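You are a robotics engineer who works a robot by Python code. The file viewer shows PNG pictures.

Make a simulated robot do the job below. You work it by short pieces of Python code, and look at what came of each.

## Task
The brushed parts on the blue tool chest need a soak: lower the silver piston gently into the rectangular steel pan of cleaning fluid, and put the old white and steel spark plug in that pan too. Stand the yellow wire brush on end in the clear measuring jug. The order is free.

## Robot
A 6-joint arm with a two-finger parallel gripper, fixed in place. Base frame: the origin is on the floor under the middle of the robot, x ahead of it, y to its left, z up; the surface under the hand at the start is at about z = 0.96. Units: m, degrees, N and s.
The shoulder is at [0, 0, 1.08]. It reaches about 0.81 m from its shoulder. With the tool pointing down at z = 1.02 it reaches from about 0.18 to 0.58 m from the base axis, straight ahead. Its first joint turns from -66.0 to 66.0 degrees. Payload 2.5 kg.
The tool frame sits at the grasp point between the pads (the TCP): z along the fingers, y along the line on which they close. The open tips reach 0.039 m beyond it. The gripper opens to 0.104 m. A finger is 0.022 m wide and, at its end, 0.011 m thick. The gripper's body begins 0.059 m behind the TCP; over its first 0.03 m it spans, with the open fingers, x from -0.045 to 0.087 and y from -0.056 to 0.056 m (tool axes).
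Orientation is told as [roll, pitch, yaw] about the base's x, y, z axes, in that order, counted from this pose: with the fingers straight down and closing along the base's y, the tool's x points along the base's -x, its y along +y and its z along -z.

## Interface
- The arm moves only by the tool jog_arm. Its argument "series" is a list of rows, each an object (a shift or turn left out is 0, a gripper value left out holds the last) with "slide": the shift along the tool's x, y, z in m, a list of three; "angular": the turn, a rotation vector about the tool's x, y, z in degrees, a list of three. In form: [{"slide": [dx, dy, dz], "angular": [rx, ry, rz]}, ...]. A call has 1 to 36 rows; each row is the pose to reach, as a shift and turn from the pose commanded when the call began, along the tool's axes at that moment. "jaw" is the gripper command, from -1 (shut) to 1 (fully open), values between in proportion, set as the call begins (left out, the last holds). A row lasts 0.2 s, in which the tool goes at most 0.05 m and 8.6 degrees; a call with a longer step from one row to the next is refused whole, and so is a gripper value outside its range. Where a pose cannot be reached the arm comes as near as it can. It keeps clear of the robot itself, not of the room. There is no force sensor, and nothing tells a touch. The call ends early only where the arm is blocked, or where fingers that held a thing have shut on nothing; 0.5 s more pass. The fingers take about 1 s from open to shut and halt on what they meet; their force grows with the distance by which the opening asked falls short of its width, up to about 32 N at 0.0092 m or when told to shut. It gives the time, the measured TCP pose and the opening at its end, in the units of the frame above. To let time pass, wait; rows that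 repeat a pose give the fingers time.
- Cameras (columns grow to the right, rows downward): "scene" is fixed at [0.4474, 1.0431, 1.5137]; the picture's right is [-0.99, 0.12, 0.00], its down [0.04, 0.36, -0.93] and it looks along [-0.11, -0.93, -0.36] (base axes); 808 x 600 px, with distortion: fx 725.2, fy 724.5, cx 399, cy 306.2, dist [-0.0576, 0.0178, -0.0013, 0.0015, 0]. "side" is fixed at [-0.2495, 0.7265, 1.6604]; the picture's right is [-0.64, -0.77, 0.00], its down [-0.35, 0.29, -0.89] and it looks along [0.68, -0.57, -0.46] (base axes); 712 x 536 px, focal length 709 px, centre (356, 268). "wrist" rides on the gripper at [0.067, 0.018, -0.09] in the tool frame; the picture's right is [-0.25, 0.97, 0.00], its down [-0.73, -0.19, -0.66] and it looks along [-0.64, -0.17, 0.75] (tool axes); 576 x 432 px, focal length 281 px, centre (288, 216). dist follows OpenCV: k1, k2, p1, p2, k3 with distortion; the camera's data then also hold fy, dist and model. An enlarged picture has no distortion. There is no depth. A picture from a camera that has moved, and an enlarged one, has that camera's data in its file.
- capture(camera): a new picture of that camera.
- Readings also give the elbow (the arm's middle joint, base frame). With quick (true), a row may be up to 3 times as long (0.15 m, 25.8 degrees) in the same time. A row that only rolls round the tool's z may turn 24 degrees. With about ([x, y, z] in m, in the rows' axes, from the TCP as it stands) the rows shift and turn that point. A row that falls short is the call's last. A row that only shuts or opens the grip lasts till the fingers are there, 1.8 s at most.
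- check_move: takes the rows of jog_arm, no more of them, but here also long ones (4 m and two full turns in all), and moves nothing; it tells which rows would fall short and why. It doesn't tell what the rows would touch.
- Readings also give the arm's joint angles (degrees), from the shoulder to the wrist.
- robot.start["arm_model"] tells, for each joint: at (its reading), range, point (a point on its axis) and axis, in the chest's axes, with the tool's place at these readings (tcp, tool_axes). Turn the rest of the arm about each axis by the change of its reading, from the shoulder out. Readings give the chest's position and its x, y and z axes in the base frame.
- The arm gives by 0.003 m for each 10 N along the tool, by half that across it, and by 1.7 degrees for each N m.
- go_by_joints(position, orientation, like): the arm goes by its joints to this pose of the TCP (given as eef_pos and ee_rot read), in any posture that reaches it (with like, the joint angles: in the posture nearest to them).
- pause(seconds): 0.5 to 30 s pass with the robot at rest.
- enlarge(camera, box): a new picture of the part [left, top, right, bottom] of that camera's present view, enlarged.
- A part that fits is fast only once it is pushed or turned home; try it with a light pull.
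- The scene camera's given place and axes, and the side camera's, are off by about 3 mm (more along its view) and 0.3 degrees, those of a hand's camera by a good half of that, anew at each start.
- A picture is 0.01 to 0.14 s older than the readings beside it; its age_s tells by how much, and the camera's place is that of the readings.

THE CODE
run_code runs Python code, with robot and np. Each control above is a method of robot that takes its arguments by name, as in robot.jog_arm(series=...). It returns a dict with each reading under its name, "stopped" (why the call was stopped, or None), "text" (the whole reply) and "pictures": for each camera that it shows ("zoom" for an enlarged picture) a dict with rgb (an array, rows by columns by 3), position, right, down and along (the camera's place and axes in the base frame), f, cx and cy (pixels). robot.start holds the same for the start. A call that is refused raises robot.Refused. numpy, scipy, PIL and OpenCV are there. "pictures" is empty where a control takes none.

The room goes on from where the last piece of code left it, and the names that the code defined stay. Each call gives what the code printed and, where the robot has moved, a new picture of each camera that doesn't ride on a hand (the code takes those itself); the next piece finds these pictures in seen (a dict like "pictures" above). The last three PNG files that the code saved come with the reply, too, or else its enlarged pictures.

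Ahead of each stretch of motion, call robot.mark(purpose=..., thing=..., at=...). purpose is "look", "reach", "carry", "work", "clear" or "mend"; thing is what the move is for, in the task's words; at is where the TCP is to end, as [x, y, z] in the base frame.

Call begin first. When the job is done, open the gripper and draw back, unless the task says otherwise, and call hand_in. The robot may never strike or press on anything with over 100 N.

Request:
begin()

```text
The code runs in /workdir/runs/start0.
clock: 0.0
eef_pos: [0.2918, -0.0217, 1.2953]
ee_rot: [0.1, 0.0, -0.1]
finger_gap: 0.104
joint angles: [4.2, 1.7, 0.0, 73.5, -48.4, 132.3, -52.7]
elbow: [0.0365, -0.0025, 1.4091]
chest position: [0.0003, 0.0002, 1.0797]
chest axes: [[1.0, -0.0004, 0.0], [0.0004, 1.0, 0.0], [0.0, 0.0, 1.0]]
at 0 s; pictures: scene, side
```

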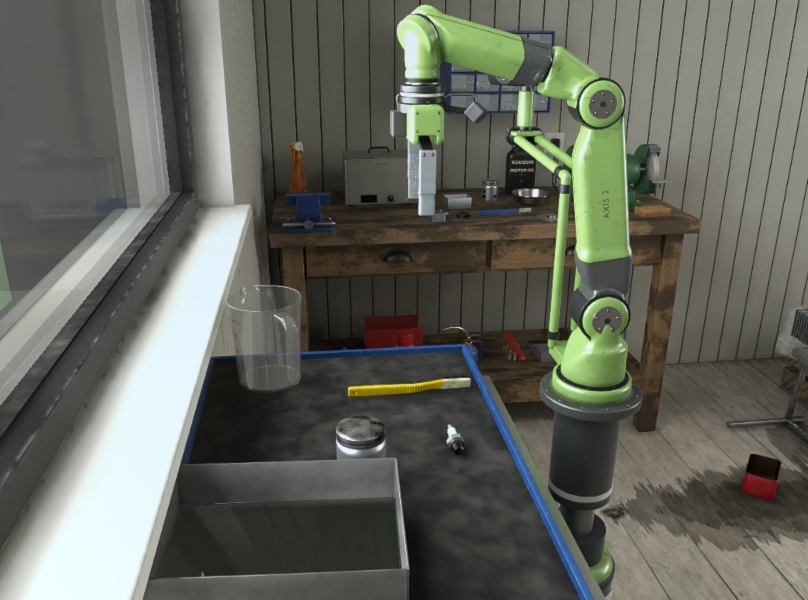

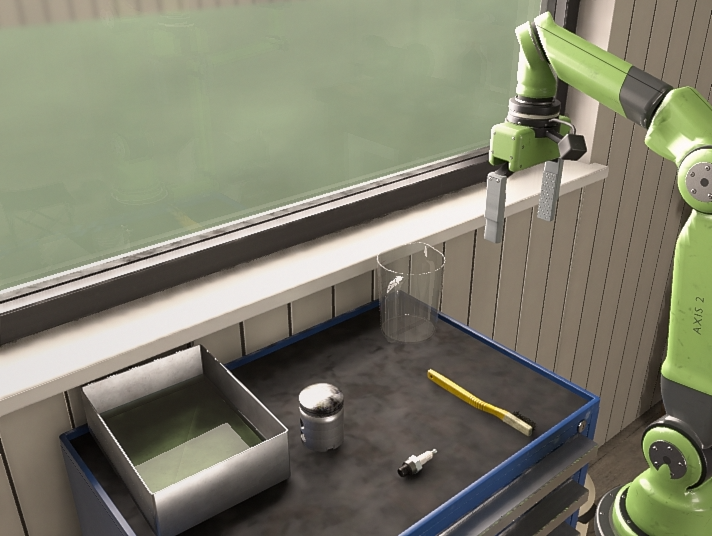

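```python
import json
print(robot.start.keys())
for k,v in robot.start.items():
    if k!='pictures': print(k,v)
for k,v in robot.start['pictures'].items():
    print(k,{a:(b if a!='rgb' else b.shape) for a,b in v.items()})
from PIL import Image
r=robot.capture(camera='wrist')
w=r['pictures']['wrist']
print({a:(b if a!='rgb' else b.shape) for a,b in w.items()})
Image.fromarray(w['rgb']).resize((1152,864),Image.LANCZOS).save('w.png')
```

```text
dict_keys(['stopped', 'text', 'clock', 'eef_pos', 'ee_rot', 'finger_gap', 'joint angles', 'elbow', 'chest position', 'chest axes', 'pictures', 'arm_model'])
stopped None
text clock: 0.0
eef_pos: [0.2918, -0.0217, 1.2953]
ee_rot: [0.1, 0.0, -0.1]
finger_gap: 0.104
joint angles: [4.2, 1.7, 0.0, 73.5, -48.4, 132.3, -52.7]
elbow: [0.0365, -0.0025, 1.4091]
chest position: [0.0003, 0.0002, 1.0797]
chest axes: [[1.0, -0.0004, 0.0], [0.0004, 1.0, 0.0], [0.0, 0.0, 1.0]]
clock 0.0
eef_pos [0.2918, -0.0217, 1.2953]
ee_rot [0.1, 0.0, -0.1]
finger_gap 0.104
joint angles [4.2, 1.7, 0.0, 73.5, -48.4, 132.3, -52.7]
elbow [0.0365, -0.0025, 1.4091]
chest position [0.0003, 0.0002, 1.0797]
chest axes [[1.0, -0.0004, 0.0], [0.0004, 1.0, 0.0], [0.0, 0.0, 1.0]]
arm_model {'at': [4.23, 1.68, 0.0, 73.5, -48.42, 132.31, -52.7], 'range': [[-64.0, 64.0], [-84.0, 118.0], [0.0, 0.0], [2.0, 147.0], [-164.0, 164.0], [-164.0, 164.0], [-172.0, 172.0]], 'point': [[0.0, 0.0, -0.115], [0.0, 0.0, 0.0], [0.0029, -0.0002, 0.099], [0.0369, -0.0027, 0.3291], [0.1132, -0.0084, 0.3776], [0.2902, -0.0215, 0.4246], [0.2903, -0.0213, 0.3606]], 'axis': [[0.0, 0.0, -1.0], [0.0737, 0.9973, 0.0], [0.0, 0.0, 0.0], [0.0737, 0.9973, 0.0], [0.9641, -0.0713, 0.2559], [0.6899, 0.5252, -0.4982], [0.0015, 0.0017, -1.0]], 'slides': [False, False, False, False, False, False, False], 'tcp':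 [0.2906, -0.0211, 0.2161], 'tool_axes': [[-1.0, 0.0006, -0.0015], [0.0006, 1.0, 0.0017], [0.0015, 0.0017, -1.0]]}
scene {'position': array([0.4474, 1.0431, 1.5137]), 'right': array([-0.993,  0.118,  0.   ]), 'down': array([ 0.0426,  0.3582, -0.9327]), 'along': array([-0.1101, -0.9262, -0.3607]), 'f': 725.2, 'cx': 399.0, 'cy': 306.2, 'fy': 724.5, 'dist': array([-0.0576,  0.0178, -0.0013,  0.0015,  0.    ]), 'model': 'radial', 'age_s': 0.027, 'rgb': (600, 808, 3)}
wrist {'position': array([ 0.2241, -0.0035,  1.3864]), 'right': array([2.538e-01, 9.672e-01, 6.000e-04]), 'down': array([ 0.7278, -0.1914,  0.6586]), 'along': array([ 0.6371, -0.1668, -0.7526]), 'f': 281.1, 'cx': 288.0, 'cy': 216.0, 'age_s': 0.032, 'rgb': (432, 576, 3)}
side {'position': array([-0.2495,  0.7265,  1.6604]), 'right': array([-0.6423, -0.7665,  0.    ]), 'down': array([-0.3516,  0.2946, -0.8886]), 'along': array([ 0.6811, -0.5707, -0.4587]), 'f': 708.8, 'cx': 356.0, 'cy': 268.0, 'age_s': 0.04, 'rgb': (536, 712, 3)}
{'position': array([ 0.2241, -0.0035,  1.3864]), 'right': array([2.538e-01, 9.672e-01, 6.000e-04]), 'down': array([ 0.7278, -0.1914,  0.6586]), 'along': array([ 0.6371, -0.1668, -0.7526]), 'f': 281.1, 'cx': 288.0, 'cy': 216.0, 'age_s': 0.032, 'rgb': (432, 576, 3)}
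at 0 s; pictures: w.png
```

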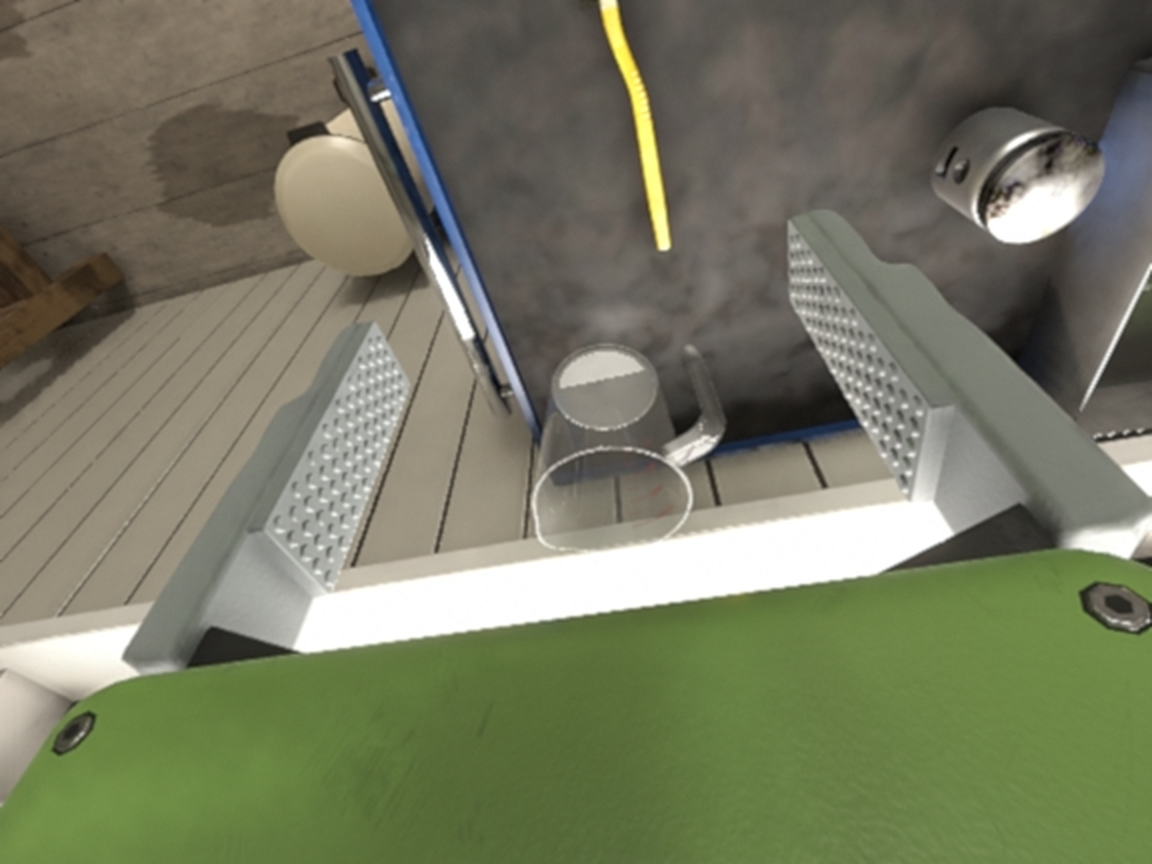

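```python
Z={}
def zoom(name,cam,box):
    r=robot.enlarge(camera=cam,box=box)
    z=r['pictures']['zoom']; Z[name]=z
    Image.fromarray(z['rgb']).save(name+'.png')
    print(name,{a:(b if a!='rgb' else b.shape) for a,b in z.items()})
    return z
zoom('sc_brush','scene',[335,345,485,425])
zoom('si_brush','side',[415,350,550,450])
zoom('wr_brush','wrist',[240,0,400,140])
```

```text
sc_brush {'position': array([0.4474, 1.0431, 1.5137]), 'right': array([-0.993,  0.118,  0.   ]), 'down': array([ 0.0426,  0.3582, -0.9327]), 'along': array([-0.1101, -0.9262, -0.3607]), 'f': 3896.9, 'cx': 345.1, 'cy': -123.5, 'age_s': 0.027, 'rgb': (603, 808, 3)}
si_brush {'position': array([-0.2495,  0.7265,  1.6604]), 'right': array([-0.6423, -0.7665,  0.    ]), 'down': array([-0.3516,  0.2946, -0.8886]), 'along': array([ 0.6811, -0.5707, -0.4587]), 'f': 3738.3, 'cx': -311.2, 'cy': -428.2, 'age_s': 0.04, 'rgb': (536, 712, 3)}
wr_brush {'position': array([ 0.2241, -0.0035,  1.3864]), 'right': array([2.538e-01, 9.672e-01, 6.000e-04]), 'down': array([ 0.7278, -0.1914,  0.6586]), 'along': array([ 0.6371, -0.1668, -0.7526]), 'f': 867.5, 'cx': 189.3, 'cy': 666.5, 'age_s': 0.032, 'rgb': (432, 576, 3)}
at 0 s; pictures: sc_brush.png, si_brush.png, wr_brush.png
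```

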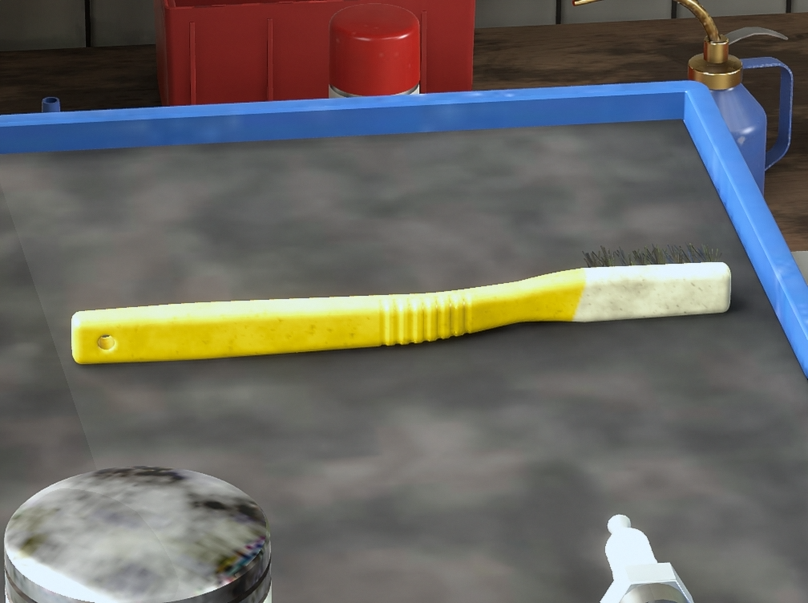

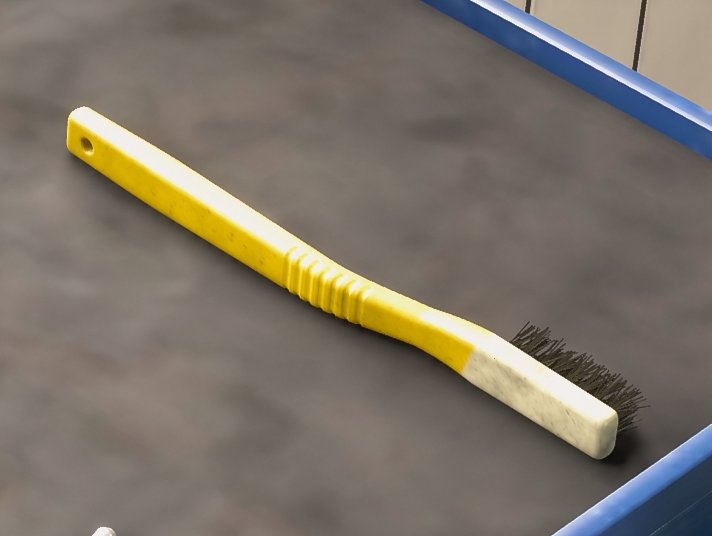

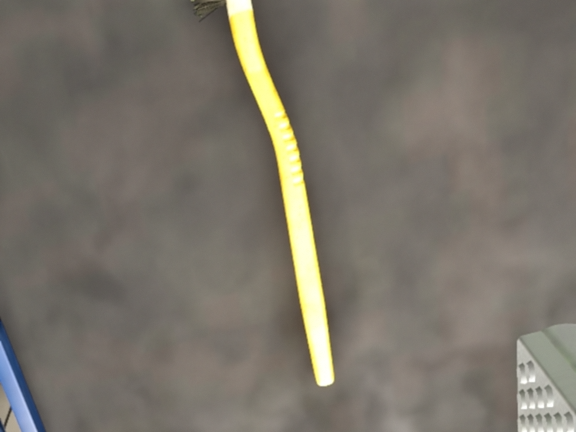

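```python
zoom('sc_pp','scene',[325,395,485,485])
zoom('si_pis','side',[275,370,375,460])
zoom('si_plug','side',[380,430,460,490])
```

```text
sc_pp {'position': array([0.4474, 1.0431, 1.5137]), 'right': array([-0.993,  0.118,  0.   ]), 'down': array([ 0.0426,  0.3582, -0.9327]), 'along': array([-0.1101, -0.9262, -0.3607]), 'f': 3645.7, 'cx': 374.1, 'cy': -374.6, 'age_s': 0.027, 'rgb': (603, 808, 3)}
si_pis {'position': array([-0.2495,  0.7265,  1.6604]), 'right': array([-0.6423, -0.7665,  0.    ]), 'down': array([-0.3516,  0.2946, -0.8886]), 'along': array([ 0.6811, -0.5707, -0.4587]), 'f': 4221.3, 'cx': 540.6, 'cy': -607.5, 'age_s': 0.04, 'rgb': (536, 712, 3)}
si_plug {'position': array([-0.2495,  0.7265,  1.6604]), 'right': array([-0.6423, -0.7665,  0.    ]), 'down': array([-0.3516,  0.2946, -0.8886]), 'along': array([ 0.6811, -0.5707, -0.4587]), 'f': 6308.3, 'cx': -213.6, 'cy': -1440.8, 'age_s': 0.04, 'rgb': (536, 712, 3)}
at 0 s; pictures: sc_pp.png, si_pis.png, si_plug.png
```

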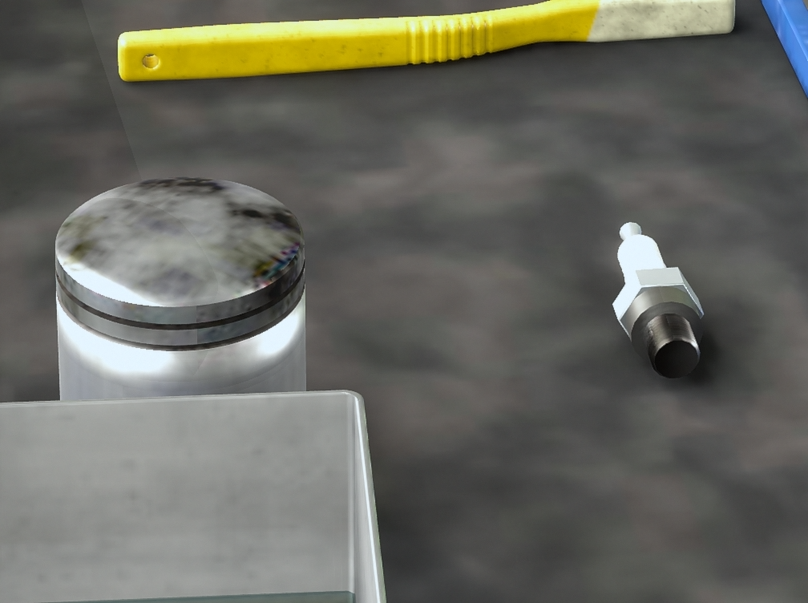

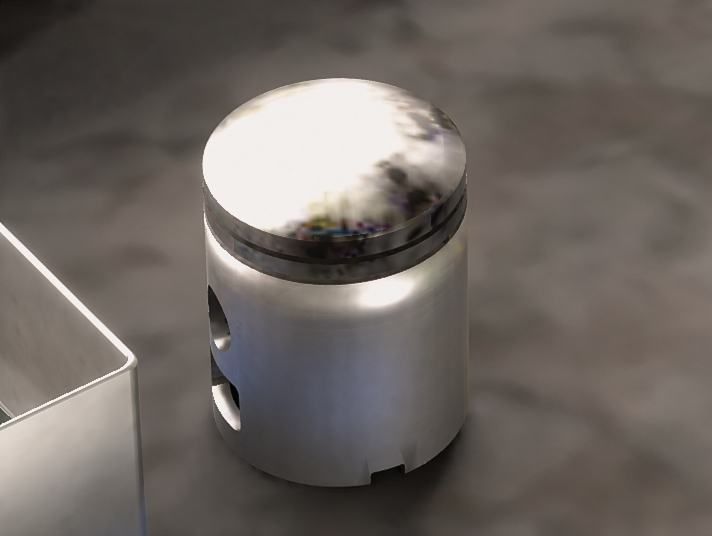

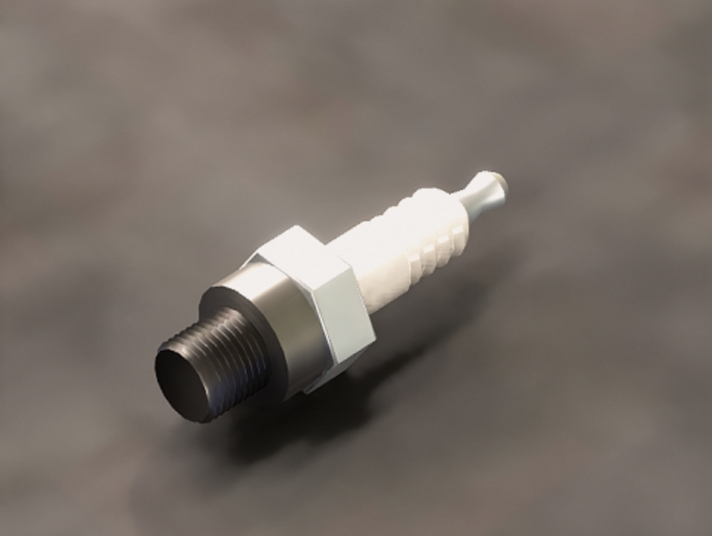

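```python
zoom('sc_jug','scene',[190,270,350,400])
zoom('si_jug','side',[340,230,490,355])
zoom('wr_jug','wrist',[240,160,390,290])
```

```text
sc_jug {'position': array([0.4474, 1.0431, 1.5137]), 'right': array([-0.993,  0.118,  0.   ]), 'down': array([ 0.0426,  0.3582, -0.9327]), 'along': array([-0.1101, -0.9262, -0.3607]), 'f': 3337.3, 'cx': 1001.1, 'cy': 167.1, 'age_s': 0.027, 'rgb': (603, 808, 3)}
si_jug {'position': array([-0.2495,  0.7265,  1.6604]), 'right': array([-0.6423, -0.7665,  0.    ]), 'down': array([-0.3516,  0.2946, -0.8886]), 'along': array([ 0.6811, -0.5707, -0.4587]), 'f': 3039.3, 'cx': 103.0, 'cy': 162.9, 'age_s': 0.04, 'rgb': (536, 712, 3)}
wr_jug {'position': array([ 0.2241, -0.0035,  1.3864]), 'right': array([2.538e-01, 9.672e-01, 6.000e-04]), 'down': array([ 0.7278, -0.1914,  0.6586]), 'along': array([ 0.6371, -0.1668, -0.7526]), 'f': 934.2, 'cx': 198.3, 'cy': 186.1, 'age_s': 0.032, 'rgb': (432, 576, 3)}
at 0 s; pictures: sc_jug.png, si_jug.png, wr_jug.png
```

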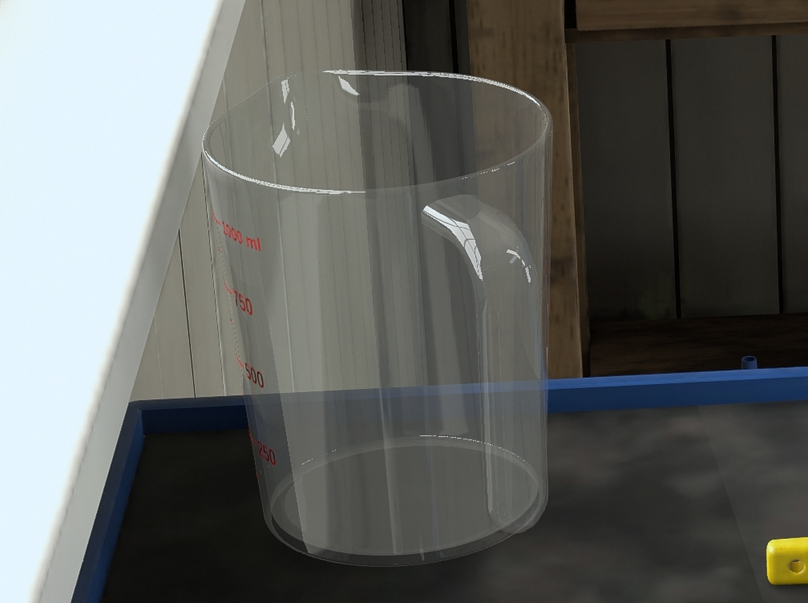

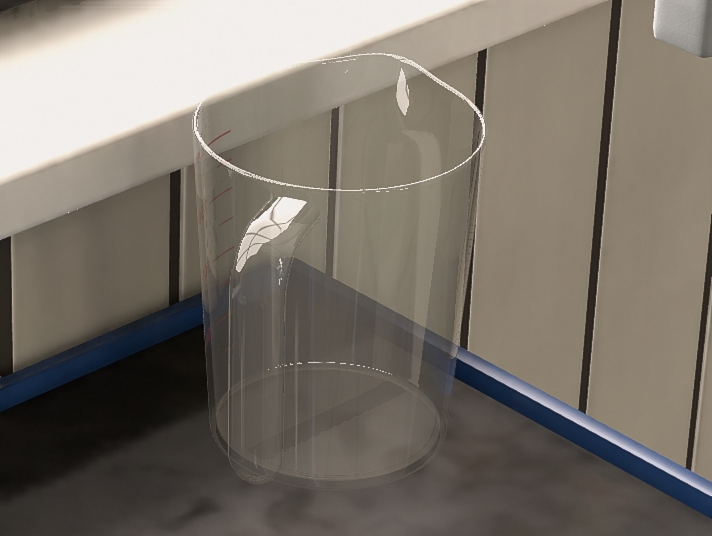

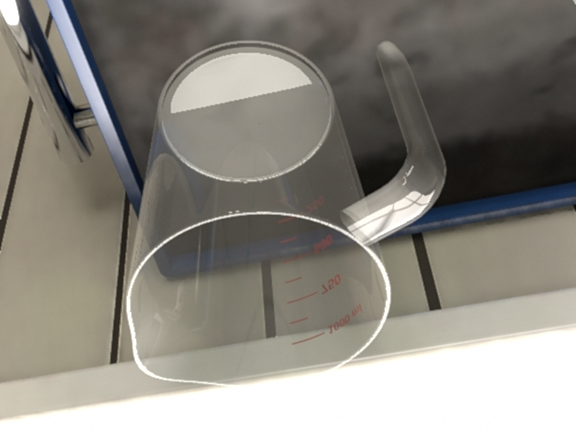

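```python
zoom('sc_pan','scene',[130,400,430,600])
zoom('si_pan','side',[50,330,320,536])
zoom('wr_pis','wrist',[440,20,576,140])
```

```text
sc_pan {'position': array([0.4474, 1.0431, 1.5137]), 'right': array([-0.993,  0.118,  0.   ]), 'down': array([ 0.0426,  0.3582, -0.9327]), 'along': array([-0.1101, -0.9262, -0.3607]), 'f': 1917.6, 'cx': 725.5, 'cy': -219.6, 'age_s': 0.027, 'rgb': (603, 808, 3)}
si_pan {'position': array([-0.2495,  0.7265,  1.6604]), 'right': array([-0.6423, -0.7665,  0.    ]), 'down': array([-0.3516,  0.2946, -0.8886]), 'along': array([ 0.6811, -0.5707, -0.4587]), 'f': 1844.3, 'cx': 800.9, 'cy': -161.3, 'age_s': 0.04, 'rgb': (536, 712, 3)}
wr_pis {'position': array([ 0.2241, -0.0035,  1.3864]), 'right': array([2.538e-01, 9.672e-01, 6.000e-04]), 'down': array([ 0.7278, -0.1914,  0.6586]), 'along': array([ 0.6371, -0.1668, -0.7526]), 'f': 1012.1, 'cx': -460.8, 'cy': 705.6, 'age_s': 0.032, 'rgb': (432, 576, 3)}
at 0 s; pictures: sc_pan.png, si_pan.png, wr_pis.png
```

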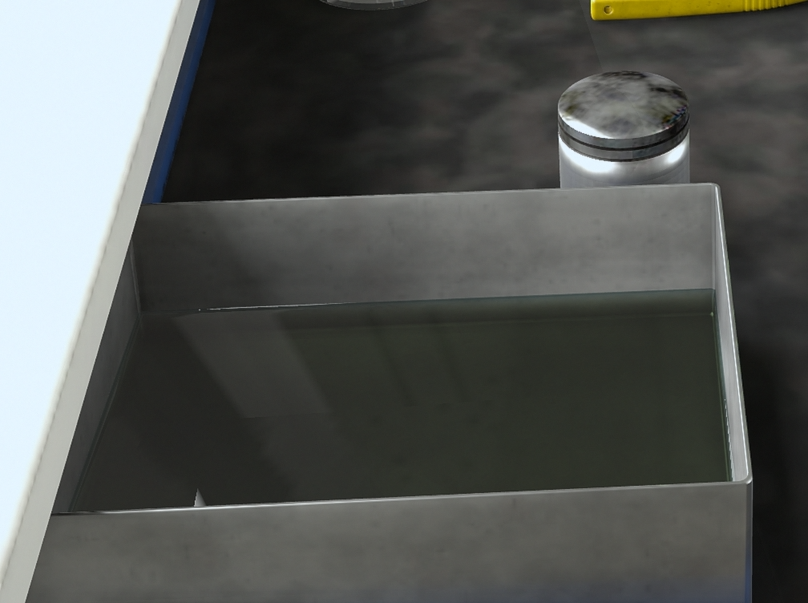

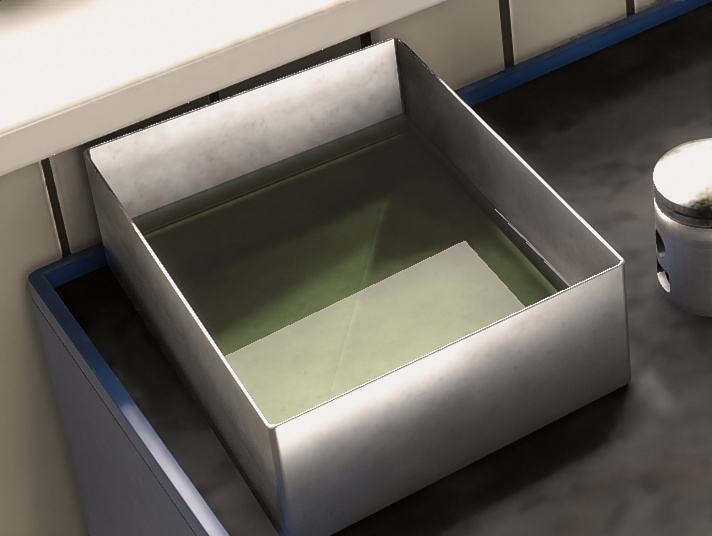

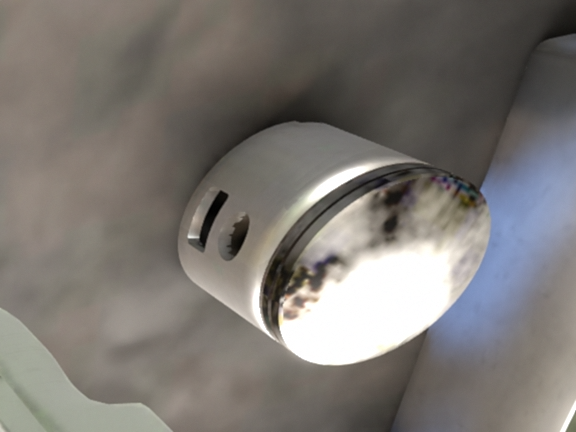

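```python
import cv2
np.set_printoptions(precision=4,suppress=True)
def ray(c,u,v):
    if 'dist' in c and c.get('dist') is not None:
        K=np.array([[c['f'],0,c['cx']],[0,c.get('fy',c['f']),c['cy']],[0,0,1]])
        x,y=cv2.undistortPoints(np.array([[[u,v]]],float),K,np.array(c['dist']))[0,0]
    else:
        x=(u-c['cx'])/c['f']; y=(v-c['cy'])/c['f']
    d=x*np.array(c['right'])+y*np.array(c['down'])+np.array(c['along'])
    return np.array(c['position']),d/np.linalg.norm(d)
def proj(c,P):
    P=np.atleast_2d(P)-np.array(c['position'])
    M=np.linalg.inv(np.array([c['right'],c['down'],c['along']]).T)
    q=P@M.T
    x=q[:,0]/q[:,2]; y=q[:,1]/q[:,2]
    if 'dist' in c and c.get('dist') is not None:
        k1,k2,p1,p2,k3=c['dist']; r2=x*x+y*y; s=1+k1*r2+k2*r2*r2+k3*r2**3
        x,y=x*s+2*p1*x*y+p2*(r2+2*x*x), y*s+p1*(r2+2*y*y)+2*p2*x*y
    return np.stack([c['f']*x+c['cx'],c.get('fy',c['f'])*y+c['cy']],1)
def tri(*obs):
    A=np.zeros((3,3));b=np.zeros(3);rs=[]
    for c,u,v in obs:
        if isinstance(c,str): c=Z[c]
        o,d=ray(c,u,v); M=np.eye(3)-np.outer(d,d); A+=M;b+=M@o; rs.append((o,M))
    p=np.linalg.solve(A,b)
    return p,np.array([np.linalg.norm(M@(p-o)) for o,M in rs])
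def onz(c,u,v,z):
    if isinstance(c,str): c=Z[c]
    o,d=ray(c,u,v); return o+d*(z-o[2])/d[2]
print('hole',tri(('sc_brush',106,343),('si_brush',87,145)))
print('handle end top',tri(('sc_brush',75,314),('si_brush',77,109),('wr_brush',325,384)))
print('y/w border top',tri(('sc_brush',585,270),('si_brush',476,340),('wr_brush',251,10)))
print('y/w border bottom',tri(('sc_brush',575,321),('si_brush',463,376)))
print('head end bottom',tri(('sc_brush',728,311),('si_brush',600,459)))
print('head end top',tri(('sc_brush',726,264),('si_brush',612,412)))
print('plug tip',tri(('sc_pp',630,230),('si_plug',492,187)))
print('plug thread end',tri(('sc_pp',677,359),('si_plug',181,386)))
print('pan corner near -y',tri(('sc_pan',718,184),('si_pan',623,262)))
print('pan corner near +y',tri(('sc_pan',751,482),('si_pan',273,429)))
print('piston top',tri(('sc_pp',180,243),('si_pis',335,160),('wr_pis',385,268)))
```

```text
hole (array([0.3968, 0.0242, 0.9728]), array([0.0004, 0.0004]))
handle end top (array([0.4072, 0.0172, 0.9789]), array([0.0019, 0.0019, 0.0022]))
y/w border top (array([0.2546, 0.0122, 0.9809]), array([0.0027, 0.0022, 0.0033]))
y/w border bottom (array([0.2554, 0.0147, 0.9664]), array([0.0004, 0.0004]))
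head end bottom (array([0.2082, 0.013 , 0.966 ]), array([0.0004, 0.0004]))
head end top (array([0.2087, 0.0096, 0.9804]), array([0.0002, 0.0002]))
plug tip (array([0.267 , 0.1483, 0.9758]), array([0.0006, 0.0006]))
plug thread end (array([0.2667, 0.2157, 0.9756]), array([0.0007, 0.0007]))
pan corner near -y (array([0.3656, 0.3279, 1.0454]), array([0.0003, 0.0003]))
pan corner near +y (array([0.3752, 0.5129, 1.044 ]), array([0.0005, 0.0005]))
piston top (array([0.4032, 0.242 , 1.0363]), array([0.0019, 0.0014, 0.0017]))
at 0 s; pictures: none, as the robot has not moved
```

```python
from scipy.optimize import least_squares
th=np.linspace(0,2*np.pi,1441)
def circ(p): return np.stack([p[0]+p[3]*np.cos(th),p[1]+p[3]*np.sin(th),p[2]+0*th],1)
def fitc(obs,p0):
    def res(p):
        out=[]
        for n,pts in obs.items():
            c=Z[n]; uv=proj(c,circ(p)); dist=np.linalg.norm(p[:3]-c['position'])
            for q in pts:
                q=np.array(q,float); i=np.argmin(np.linalg.norm(uv[:-1]-q,axis=1))
                t=uv[i+1]-uv[i]; t/=np.linalg.norm(t)
                out.append(((q-uv[i])@np.array([-t[1],t[0]]))*dist/c['f'])
        return np.array(out)
    s=least_squares(res,np.array(p0,float),diff_step=1e-4,x_scale=0.01); return s.x,np.abs(s.fun).max()
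print('piston top rim',fitc({'sc_pp':[(56,245),(80,282),(130,302),(180,306),(240,298),(285,273),(304,240)],
 'si_pis':[(203,165),(225,208),(275,233),(335,240),(400,229),(447,201),(466,160)],
 'wr_pis':[(279,310),(300,252),(350,207),(420,176),(470,187),(490,225),(300,358)]},[0.403,0.242,1.035,0.03]))
print('piston top rim (fixed cams)',fitc({'sc_pp':[(56,245),(80,282),(130,302),(180,306),(240,298),(285,273),(304,240)],
 'si_pis':[(203,165),(225,208),(275,233),(335,240),(400,229),(447,201),(466,160)]},[0.403,0.242,1.035,0.03]))
print('piston bottom',fitc({'si_pis':[(215,425),(240,458),(290,482),(340,487),(420,468),(455,440),(467,412)],
 'wr_pis':[(178,250),(187,203),(215,163),(255,134),(295,122)]},[0.403,0.242,0.964,0.03]))
print('jug rim',fitc({'sc_jug':[(203,148),(225,172),(280,188),(350,192),(450,179),(520,155),(550,122),(520,92),(450,76)],
 'si_jug':[(195,122),(215,155),(270,181),(340,190),(410,184),(465,160),(484,130),(465,98)],
 'wr_jug':[(130,290),(160,243),(210,218),(260,212),(320,221),(370,252),(389,295),(370,342)]},[0.53,-0.03,1.12,0.055]))
print('jug bottom',fitc({'sc_jug':[(266,525),(300,553),(380,566),(460,558),(520,535),(547,498)],
 'si_jug':[(211,430),(290,486),(340,490),(400,478),(440,450)],
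 'wr_jug':[(160,100),(185,62),(245,41),(300,55),(330,85)]},[0.53,-0.03,0.964,0.045]))
for nm,uv in {'far -y':(397,39),'far +y':(86,150),'near -y':(623,262),'near +y':(273,429)}.items(): print(nm,onz('si_pan',*uv,1.045))
print('pan bottom corner',[onz('si_pan',629,383,z) for z in (0.96,0.964,0.968)])
print('fluid corner',[onz('sc_pan',714,289,z) for z in (0.98,0.99,1.0)])
S=robot.start['pictures']
print('sill corner',tri((S['scene'],251,206),(S['side'],607,167)))
print('sill corner low',tri((S['scene'],252,218),(S['side'],607,178)))
print('chest corner near',tri((S['scene'],470,345),(S['side'],598,397)))
print('chest corner far',tri(('sc_jug',133,402),('si_jug',292,257)))
```

```text
piston top rim (array([0.4054, 0.2405, 1.0356, 0.0308]), np.float64(0.004697101998069856))
piston top rim (fixed cams) (array([0.4012, 0.2448, 1.0393, 0.0313]), np.float64(0.0006517443362132462))
piston bottom (array([0.4072, 0.242 , 0.9587, 0.0307]), np.float64(0.0018489331073236969))
jug rim (array([ 0.5351, -0.0571,  1.1087,  0.0583]), np.float64(0.0020578492120408454))
jug bottom (array([ 0.5346, -0.0567,  0.9647,  0.0492]), np.float64(0.002632124487575882))
far -y [0.619  0.3155 1.045 ]
far +y [0.6308 0.5002 1.045 ]
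near -y [0.3656 0.328  1.045 ]
near +y [0.3736 0.5137 1.045 ]
pan bottom corner [array([0.3695, 0.3259, 0.96  ]), array([0.366 , 0.3282, 0.964 ]), array([0.3625, 0.3305, 0.968 ])]
fluid corner [array([0.3659, 0.313 , 0.98  ]), array([0.3674, 0.3266, 0.99  ]), array([0.369 , 0.3403, 1.    ])]
sill corner (array([ 0.607 , -0.7772,  1.0941]), array([0.0015, 0.0015]))
sill corner low (array([ 0.608 , -0.788 ,  1.0619]), array([0.0029, 0.0029]))
chest corner near (array([ 0.1824, -0.1197,  0.9831]), array([0.0027, 0.0027]))
chest corner far (array([ 0.6379, -0.1313,  0.976 ]), array([0.0002, 0.0002]))
at 0 s; pictures: none, as the robot has not moved
```

```python
def plane(c,a,b):
    o,d1=ray(c,*a);o,d2=ray(c,*b);n=np.cross(d1,d2);n/=np.linalg.norm(n);return n,n@o
n1,d1=plane(Z['sc_jug'],(222,0),(33,600)); n2,d2=plane(Z['si_jug'],(0,186),(500,0))
for y in (-0.7,-0.05,0.4):
    print(y,np.linalg.solve(np.array([n1,n2,[0,1,0]]),[d1,d2,y]))
def overlay(name,curves,out=None,c=None):
    c=c or Z[name]; im=np.ascontiguousarray(c['rgb']).copy()
    for cv in curves:
        uv=proj(c,cv)
        if len(uv)==1: cv2.circle(im,tuple(np.round(uv[0]).astype(int).tolist()),3,(255,0,0),1)
        else: cv2.polylines(im,[np.round(uv*16).astype(np.int32)],False,(255,0,0),1,cv2.LINE_AA,4)
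    if out: Image.fromarray(im).save(out)
    return im
cs=[circ([0.403,0.2435,1.037,0.031]),circ([0.403,0.2435,0.963,0.031])]
overlay('sc_pp',cs,'o1.png');overlay('si_pis',cs,'o2.png');overlay('wr_pis',cs,'o3.png');
```

```text
-0.7 [ 0.6117 -0.7     1.0823]
-0.05 [ 0.6093 -0.05    1.0887]
0.4 [0.6076 0.4    1.0932]
at 0 s; pictures: o1.png, o2.png, o3.png
```

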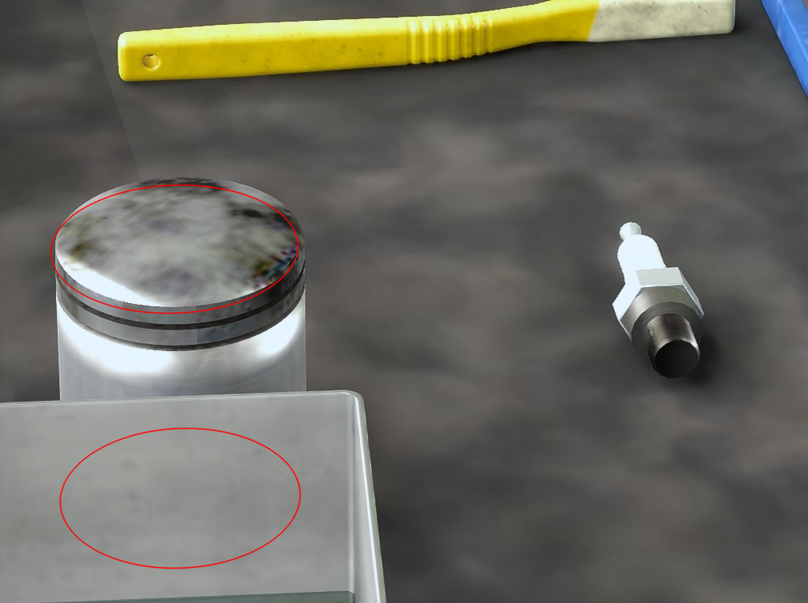

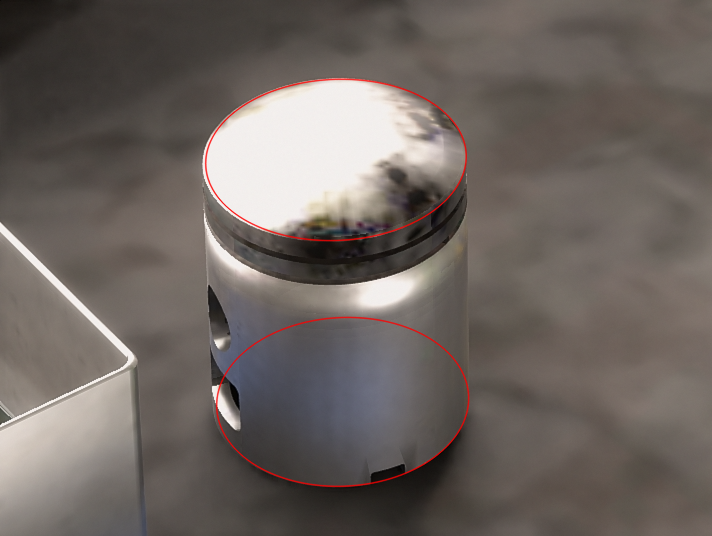

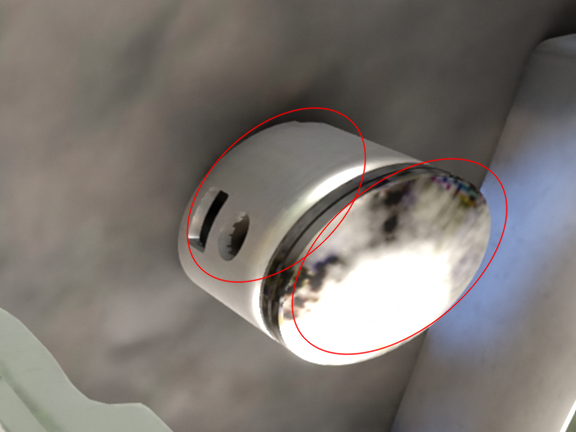

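```python
zoom('sc_grip','scene',[360,125,490,225])
zoom('si_grip','side',[460,150,590,250])
zoom('wr_grip','wrist',[120,70,480,340])
```

```text
sc_grip {'position': array([0.4474, 1.0431, 1.5137]), 'right': array([-0.993,  0.118,  0.   ]), 'down': array([ 0.0426,  0.3582, -0.9327]), 'along': array([-0.1101, -0.9262, -0.3607]), 'f': 4342.7, 'cx': 248.1, 'cy': 1089.4, 'age_s': 0.027, 'rgb': (603, 808, 3)}
si_grip {'position': array([-0.2495,  0.7265,  1.6604]), 'right': array([-0.6423, -0.7665,  0.    ]), 'down': array([-0.3516,  0.2946, -0.8886]), 'along': array([ 0.6811, -0.5707, -0.4587]), 'f': 3799.2, 'cx': -549.8, 'cy': 632.5, 'age_s': 0.04, 'rgb': (536, 712, 3)}
wr_grip {'position': array([ 0.2241, -0.0035,  1.3864]), 'right': array([0.2538, 0.9672, 0.0006]), 'down': array([ 0.7278, -0.1914,  0.6586]), 'along': array([ 0.6371, -0.1668, -0.7526]), 'f': 449.8, 'cx': 268.8, 'cy': 233.6, 'age_s': 0.032, 'rgb': (432, 576, 3)}
at 0 s; pictures: sc_grip.png, si_grip.png, wr_grip.png
```

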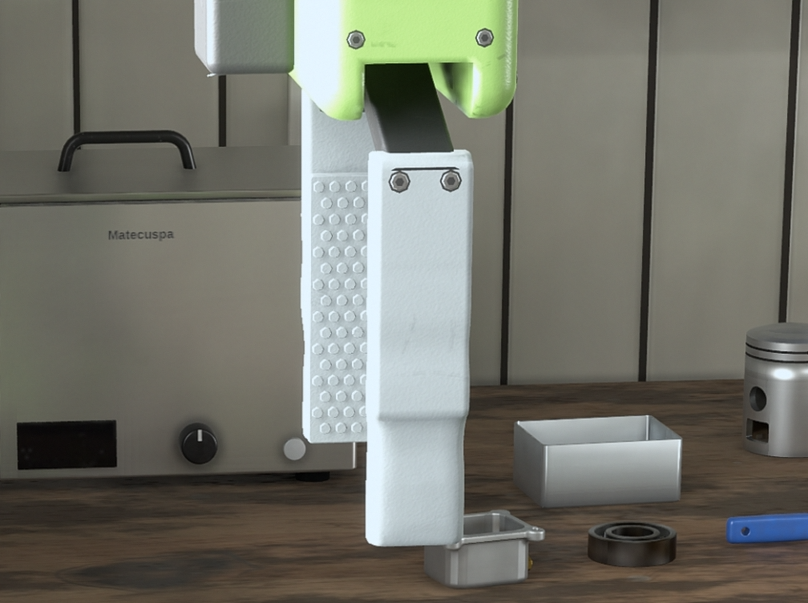

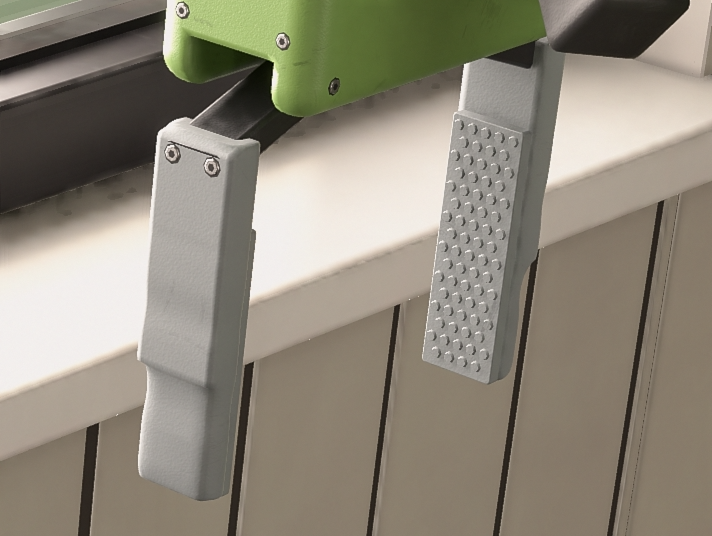

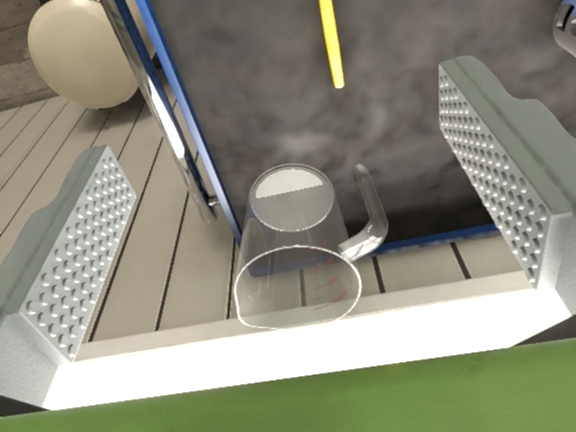

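```python
from scipy.spatial.transform import Rotation as Rot
R0=np.diag([-1.,1,-1])
def Rof(rpy): return Rot.from_euler('xyz',rpy,degrees=True).as_matrix()@R0
def rpyof(R): return Rot.from_matrix(R@R0).as_euler('xyz',degrees=True)
p0=np.array(robot.start['eef_pos']);Rs=Rof(robot.start['ee_rot'])
def tl(p): return Rs.T@(p-p0)
for nm,o in {'pad tip +x':(('sc_grip',310,443),('si_grip',422,360)),'pad top +x':(('sc_grip',311,173),('si_grip',454,112)),
 'screw +x':(('sc_grip',399,181),('si_grip',172,153)),'screw -x':(('sc_grip',451,180),('si_grip',212,167)),
 'bscrew +x':(('sc_grip',356,39),('si_grip',182,10)),'bscrew -x':(('sc_grip',485,37),('si_grip',283,41))}.items():
    p,e=tri(*o);print(nm,tl(p),e)
pts=[p0+Rs@np.array([sx*0.011,sy*0.052,z]) for sx in(-1,1) for sy in (-1,1) for z in (0.039,-0.033)]
for i,n in enumerate(('sc_grip','si_grip','wr_grip')): overlay(n,pts,f'o{i+1}.png')
```

```text
pad tip +x [-0.007  -0.0487  0.0342] [0.0001 0.0001]
pad top +x [-0.0069 -0.0486 -0.0356] [0.0004 0.0004]
screw +x [-0.0022  0.0695 -0.0529] [0.0001 0.0001]
screw -x [ 0.0099  0.0694 -0.0528] [0.0001 0.0001]
bscrew +x [-0.0111  0.0597 -0.0838] [0. 0.]
bscrew -x [ 0.0189  0.0594 -0.0837] [0. 0.]
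at 0 s; pictures: o1.png, o2.png, o3.png
```

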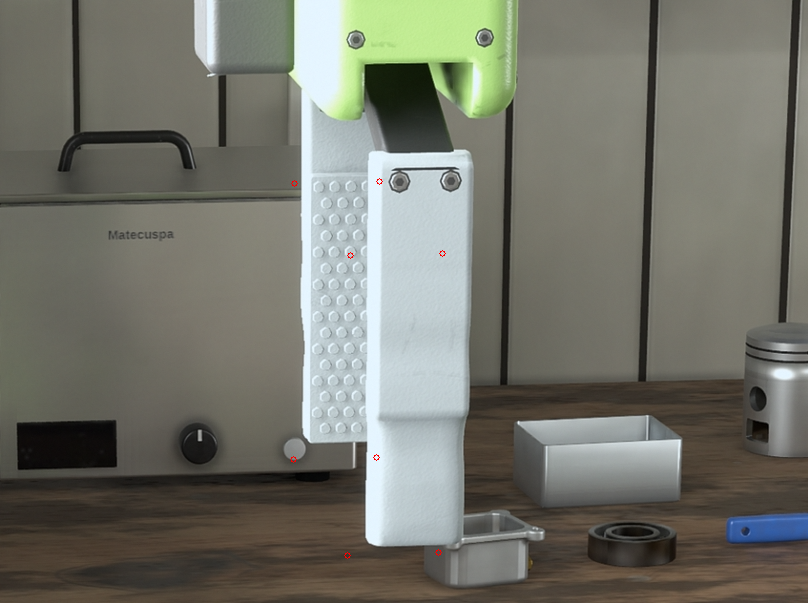

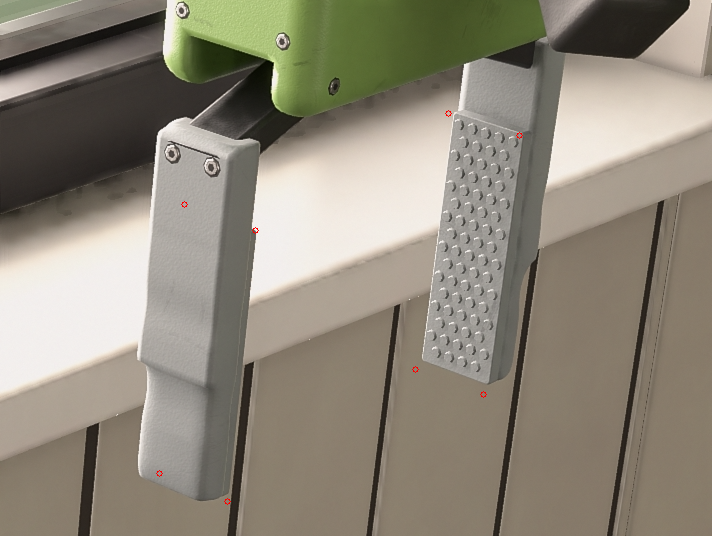

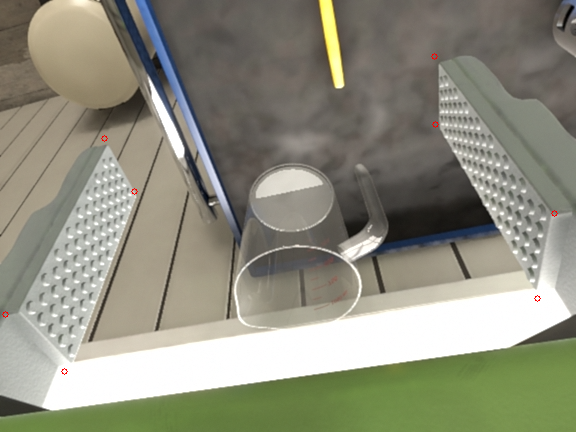

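```python
OFF=np.array([0.004,-0.0035,-0.004])
im=Z['wr_brush']['rgb'].astype(int)
for v in range(5,390,30):
    m=np.where((im[v,:,0]>200)&(im[v,:,1]>170)&(np.arange(576)>200)&(np.arange(576)<400))[0]
    if len(m): print(v,onz('wr_brush',m.min(),v,0.975),onz('wr_brush',m.max()+1,v,0.975))
print('end',onz('wr_brush',325,386,0.975))
from scipy.interpolate import CubicSpline, PchipInterpolator
def RYL(yaw,lean,roll=0):
    # lean>0: fingers point outward along the yaw heading
    return (Rot.from_euler('z',yaw,degrees=True)*Rot.from_euler('y',-lean,degrees=True)*Rot.from_euler('z',roll,degrees=True)).as_matrix()@R0
class C: pass
cmd=C(); cmd.p=p0.copy(); cmd.R=Rs.copy()
def rows_of(poses,p=None,R=None):
    p=cmd.p if p is None else p; R=cmd.R if R is None else R
    return [{'slide':(R.T@(q-p)).tolist(),'angular':Rot.from_matrix(R.T@Q).as_rotvec(degrees=True).tolist()} for q,Q in poses]
def chk(poses):
    r=robot.check_move(series=rows_of(poses)); print(r['text']); return r
AM=robot.start['arm_model']; CH=np.array(robot.start['chest position'])
def fk(q):
    p=np.array(AM['tcp']);R=np.array(AM['tool_axes']).T
    for i in (6,5,4,3,1,0):
        ax=np.array(AM['axis'][i]);ax=ax/np.linalg.norm(ax)
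        Q=Rot.from_rotvec(ax*np.radians(q[i]-AM['at'][i])).as_matrix(); o=np.array(AM['point'][i])
        p=o+Q@(p-o);R=Q@R
    return p+CH,R
def ik(p,R,q0):
    idx=[0,1,3,4,5,6]
    def f(x):
        q=np.zeros(7);q[idx]=x;a,B=fk(q)
        return np.r_[a-p,0.2*Rot.from_matrix(B@R.T).as_rotvec()]
    rg=np.array(AM['range'])[idx]
    s=least_squares(f,np.clip(np.array(q0)[idx],rg[:,0]+.01,rg[:,1]-.01),bounds=(rg[:,0],rg[:,1]))
    q=np.zeros(7);q[idx]=s.x;return q,np.linalg.norm(s.fun)
q=AM['at']
for nm,p,R in [('brush',[0.411,0.016,1.0],RYL(0,-35)),('over jug',[0.515,-0.057,1.335],RYL(-6,45)),('in jug',[0.575,-0.063,1.165],RYL(-6,35)),
  ('piston',[0.40,0.238,1.03],RYL(31,15)),('piston up',[0.43,0.33,1.14],RYL(38,15)),('piston over',[0.465,0.415,1.13],RYL(42,15)),('piston pan',[0.465,0.415,1.03],RYL(42,15)),
  ('plug',[0.27,0.187,1.0],RYL(90,0)),('plug over',[0.415,0.37,1.11],RYL(90,0)),('plug pan',[0.415,0.37,1.005],RYL(90,0))]:
    q,e=ik(np.array(p),R,q);print(nm,q.round(0),round(e,4))
```

```text
5 [0.2546 0.0034 0.975 ] [0.257  0.0126 0.975 ]
35 [0.2642 0.0036 0.975 ] [0.2665 0.0125 0.975 ]
65 [0.2744 0.0049 0.975 ] [0.2768 0.014  0.975 ]
95 [0.2854 0.0078 0.975 ] [0.2878 0.0167 0.975 ]
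125 [0.2968 0.0104 0.975 ] [0.2991 0.0195 0.975 ]
155 [0.3082 0.0119 0.975 ] [0.3107 0.0212 0.975 ]
185 [0.3199 0.0122 0.975 ] [0.3223 0.0217 0.975 ]
215 [0.3317 0.0118 0.975 ] [0.3344 0.0218 0.975 ]
245 [0.3442 0.0117 0.975 ] [0.3469 0.0219 0.975 ]
275 [0.3573 0.0116 0.975 ] [0.36   0.0221 0.975 ]
305 [0.3709 0.0115 0.975 ] [0.3737 0.0222 0.975 ]
335 [0.3853 0.0119 0.975 ] [0.3879 0.0219 0.975 ]
365 [0.4003 0.0123 0.975 ] [0.4028 0.0216 0.975 ]
end [0.4122 0.0163 0.975 ]
brush [ -2.  52.   0.  64. -42. 123. -41.] 0.0
over jug [  6.  16.   0.  60. -19.  69. -20.] 0.0
in jug [  6.  30.   0.  70. -14.  53. -15.] 0.0
piston [-31.  27.   0.  98. -12.  47. -13.] 0.0
piston up [-37.  36.   0.  57. -24.  85. -25.] 0.0
piston over [-42.  61.   0.  11. -36. 110. -36.] 0.0136
piston pan [-42.  59.   0.  35. -24.  84. -24.] 0.0
plug [-35.  17.   0. 120. -13.  50. -68.] 0.0
plug over [ -42.   62.    0.   11.  -52.  137. -100.] 0.0016
plug pan [-42.  55.   0.  48. -27.  92. -76.] 0.0
at 0 s; pictures: none, as the robot has not moved
```

```python
print('handle root',tri(('sc_jug',440,210),('si_jug',297,205),('wr_jug',355,225)))
print('handle bend',tri(('sc_jug',508,278),('si_jug',262,275),('wr_jug',425,170)))
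print('handle end',tri(('sc_jug',514,520),('si_jug',255,470),('wr_jug',388,52)))
zoom('sc_body','scene',[340,0,580,180])
zoom('si_body','side',[440,10,680,190])
```

```text
handle root (array([ 0.5103, -0.0092,  1.0965]), array([0.0014, 0.0008, 0.0018]))
handle bend (array([0.4908, 0.0253, 1.0869]), array([0.0021, 0.0009, 0.0021]))
handle end (array([0.4927, 0.0238, 0.9964]), array([0.0011, 0.0014, 0.001 ]))
sc_body {'position': array([0.4474, 1.0431, 1.5137]), 'right': array([-0.993,  0.118,  0.   ]), 'down': array([ 0.0426,  0.3582, -0.9327]), 'along': array([-0.1101, -0.9262, -0.3607]), 'f': 2385.1, 'cx': 201.6, 'cy': 1018.6, 'age_s': 0.027, 'rgb': (603, 808, 3)}
si_body {'position': array([-0.2495,  0.7265,  1.6604]), 'right': array([-0.6423, -0.7665,  0.    ]), 'down': array([-0.3516,  0.2946, -0.8886]), 'along': array([ 0.6811, -0.5707, -0.4587]), 'f': 2102.8, 'cx': -249.2, 'cy': 766.4, 'age_s': 0.04, 'rgb': (536, 712, 3)}
at 0 s; pictures: sc_body.png, si_body.png
```

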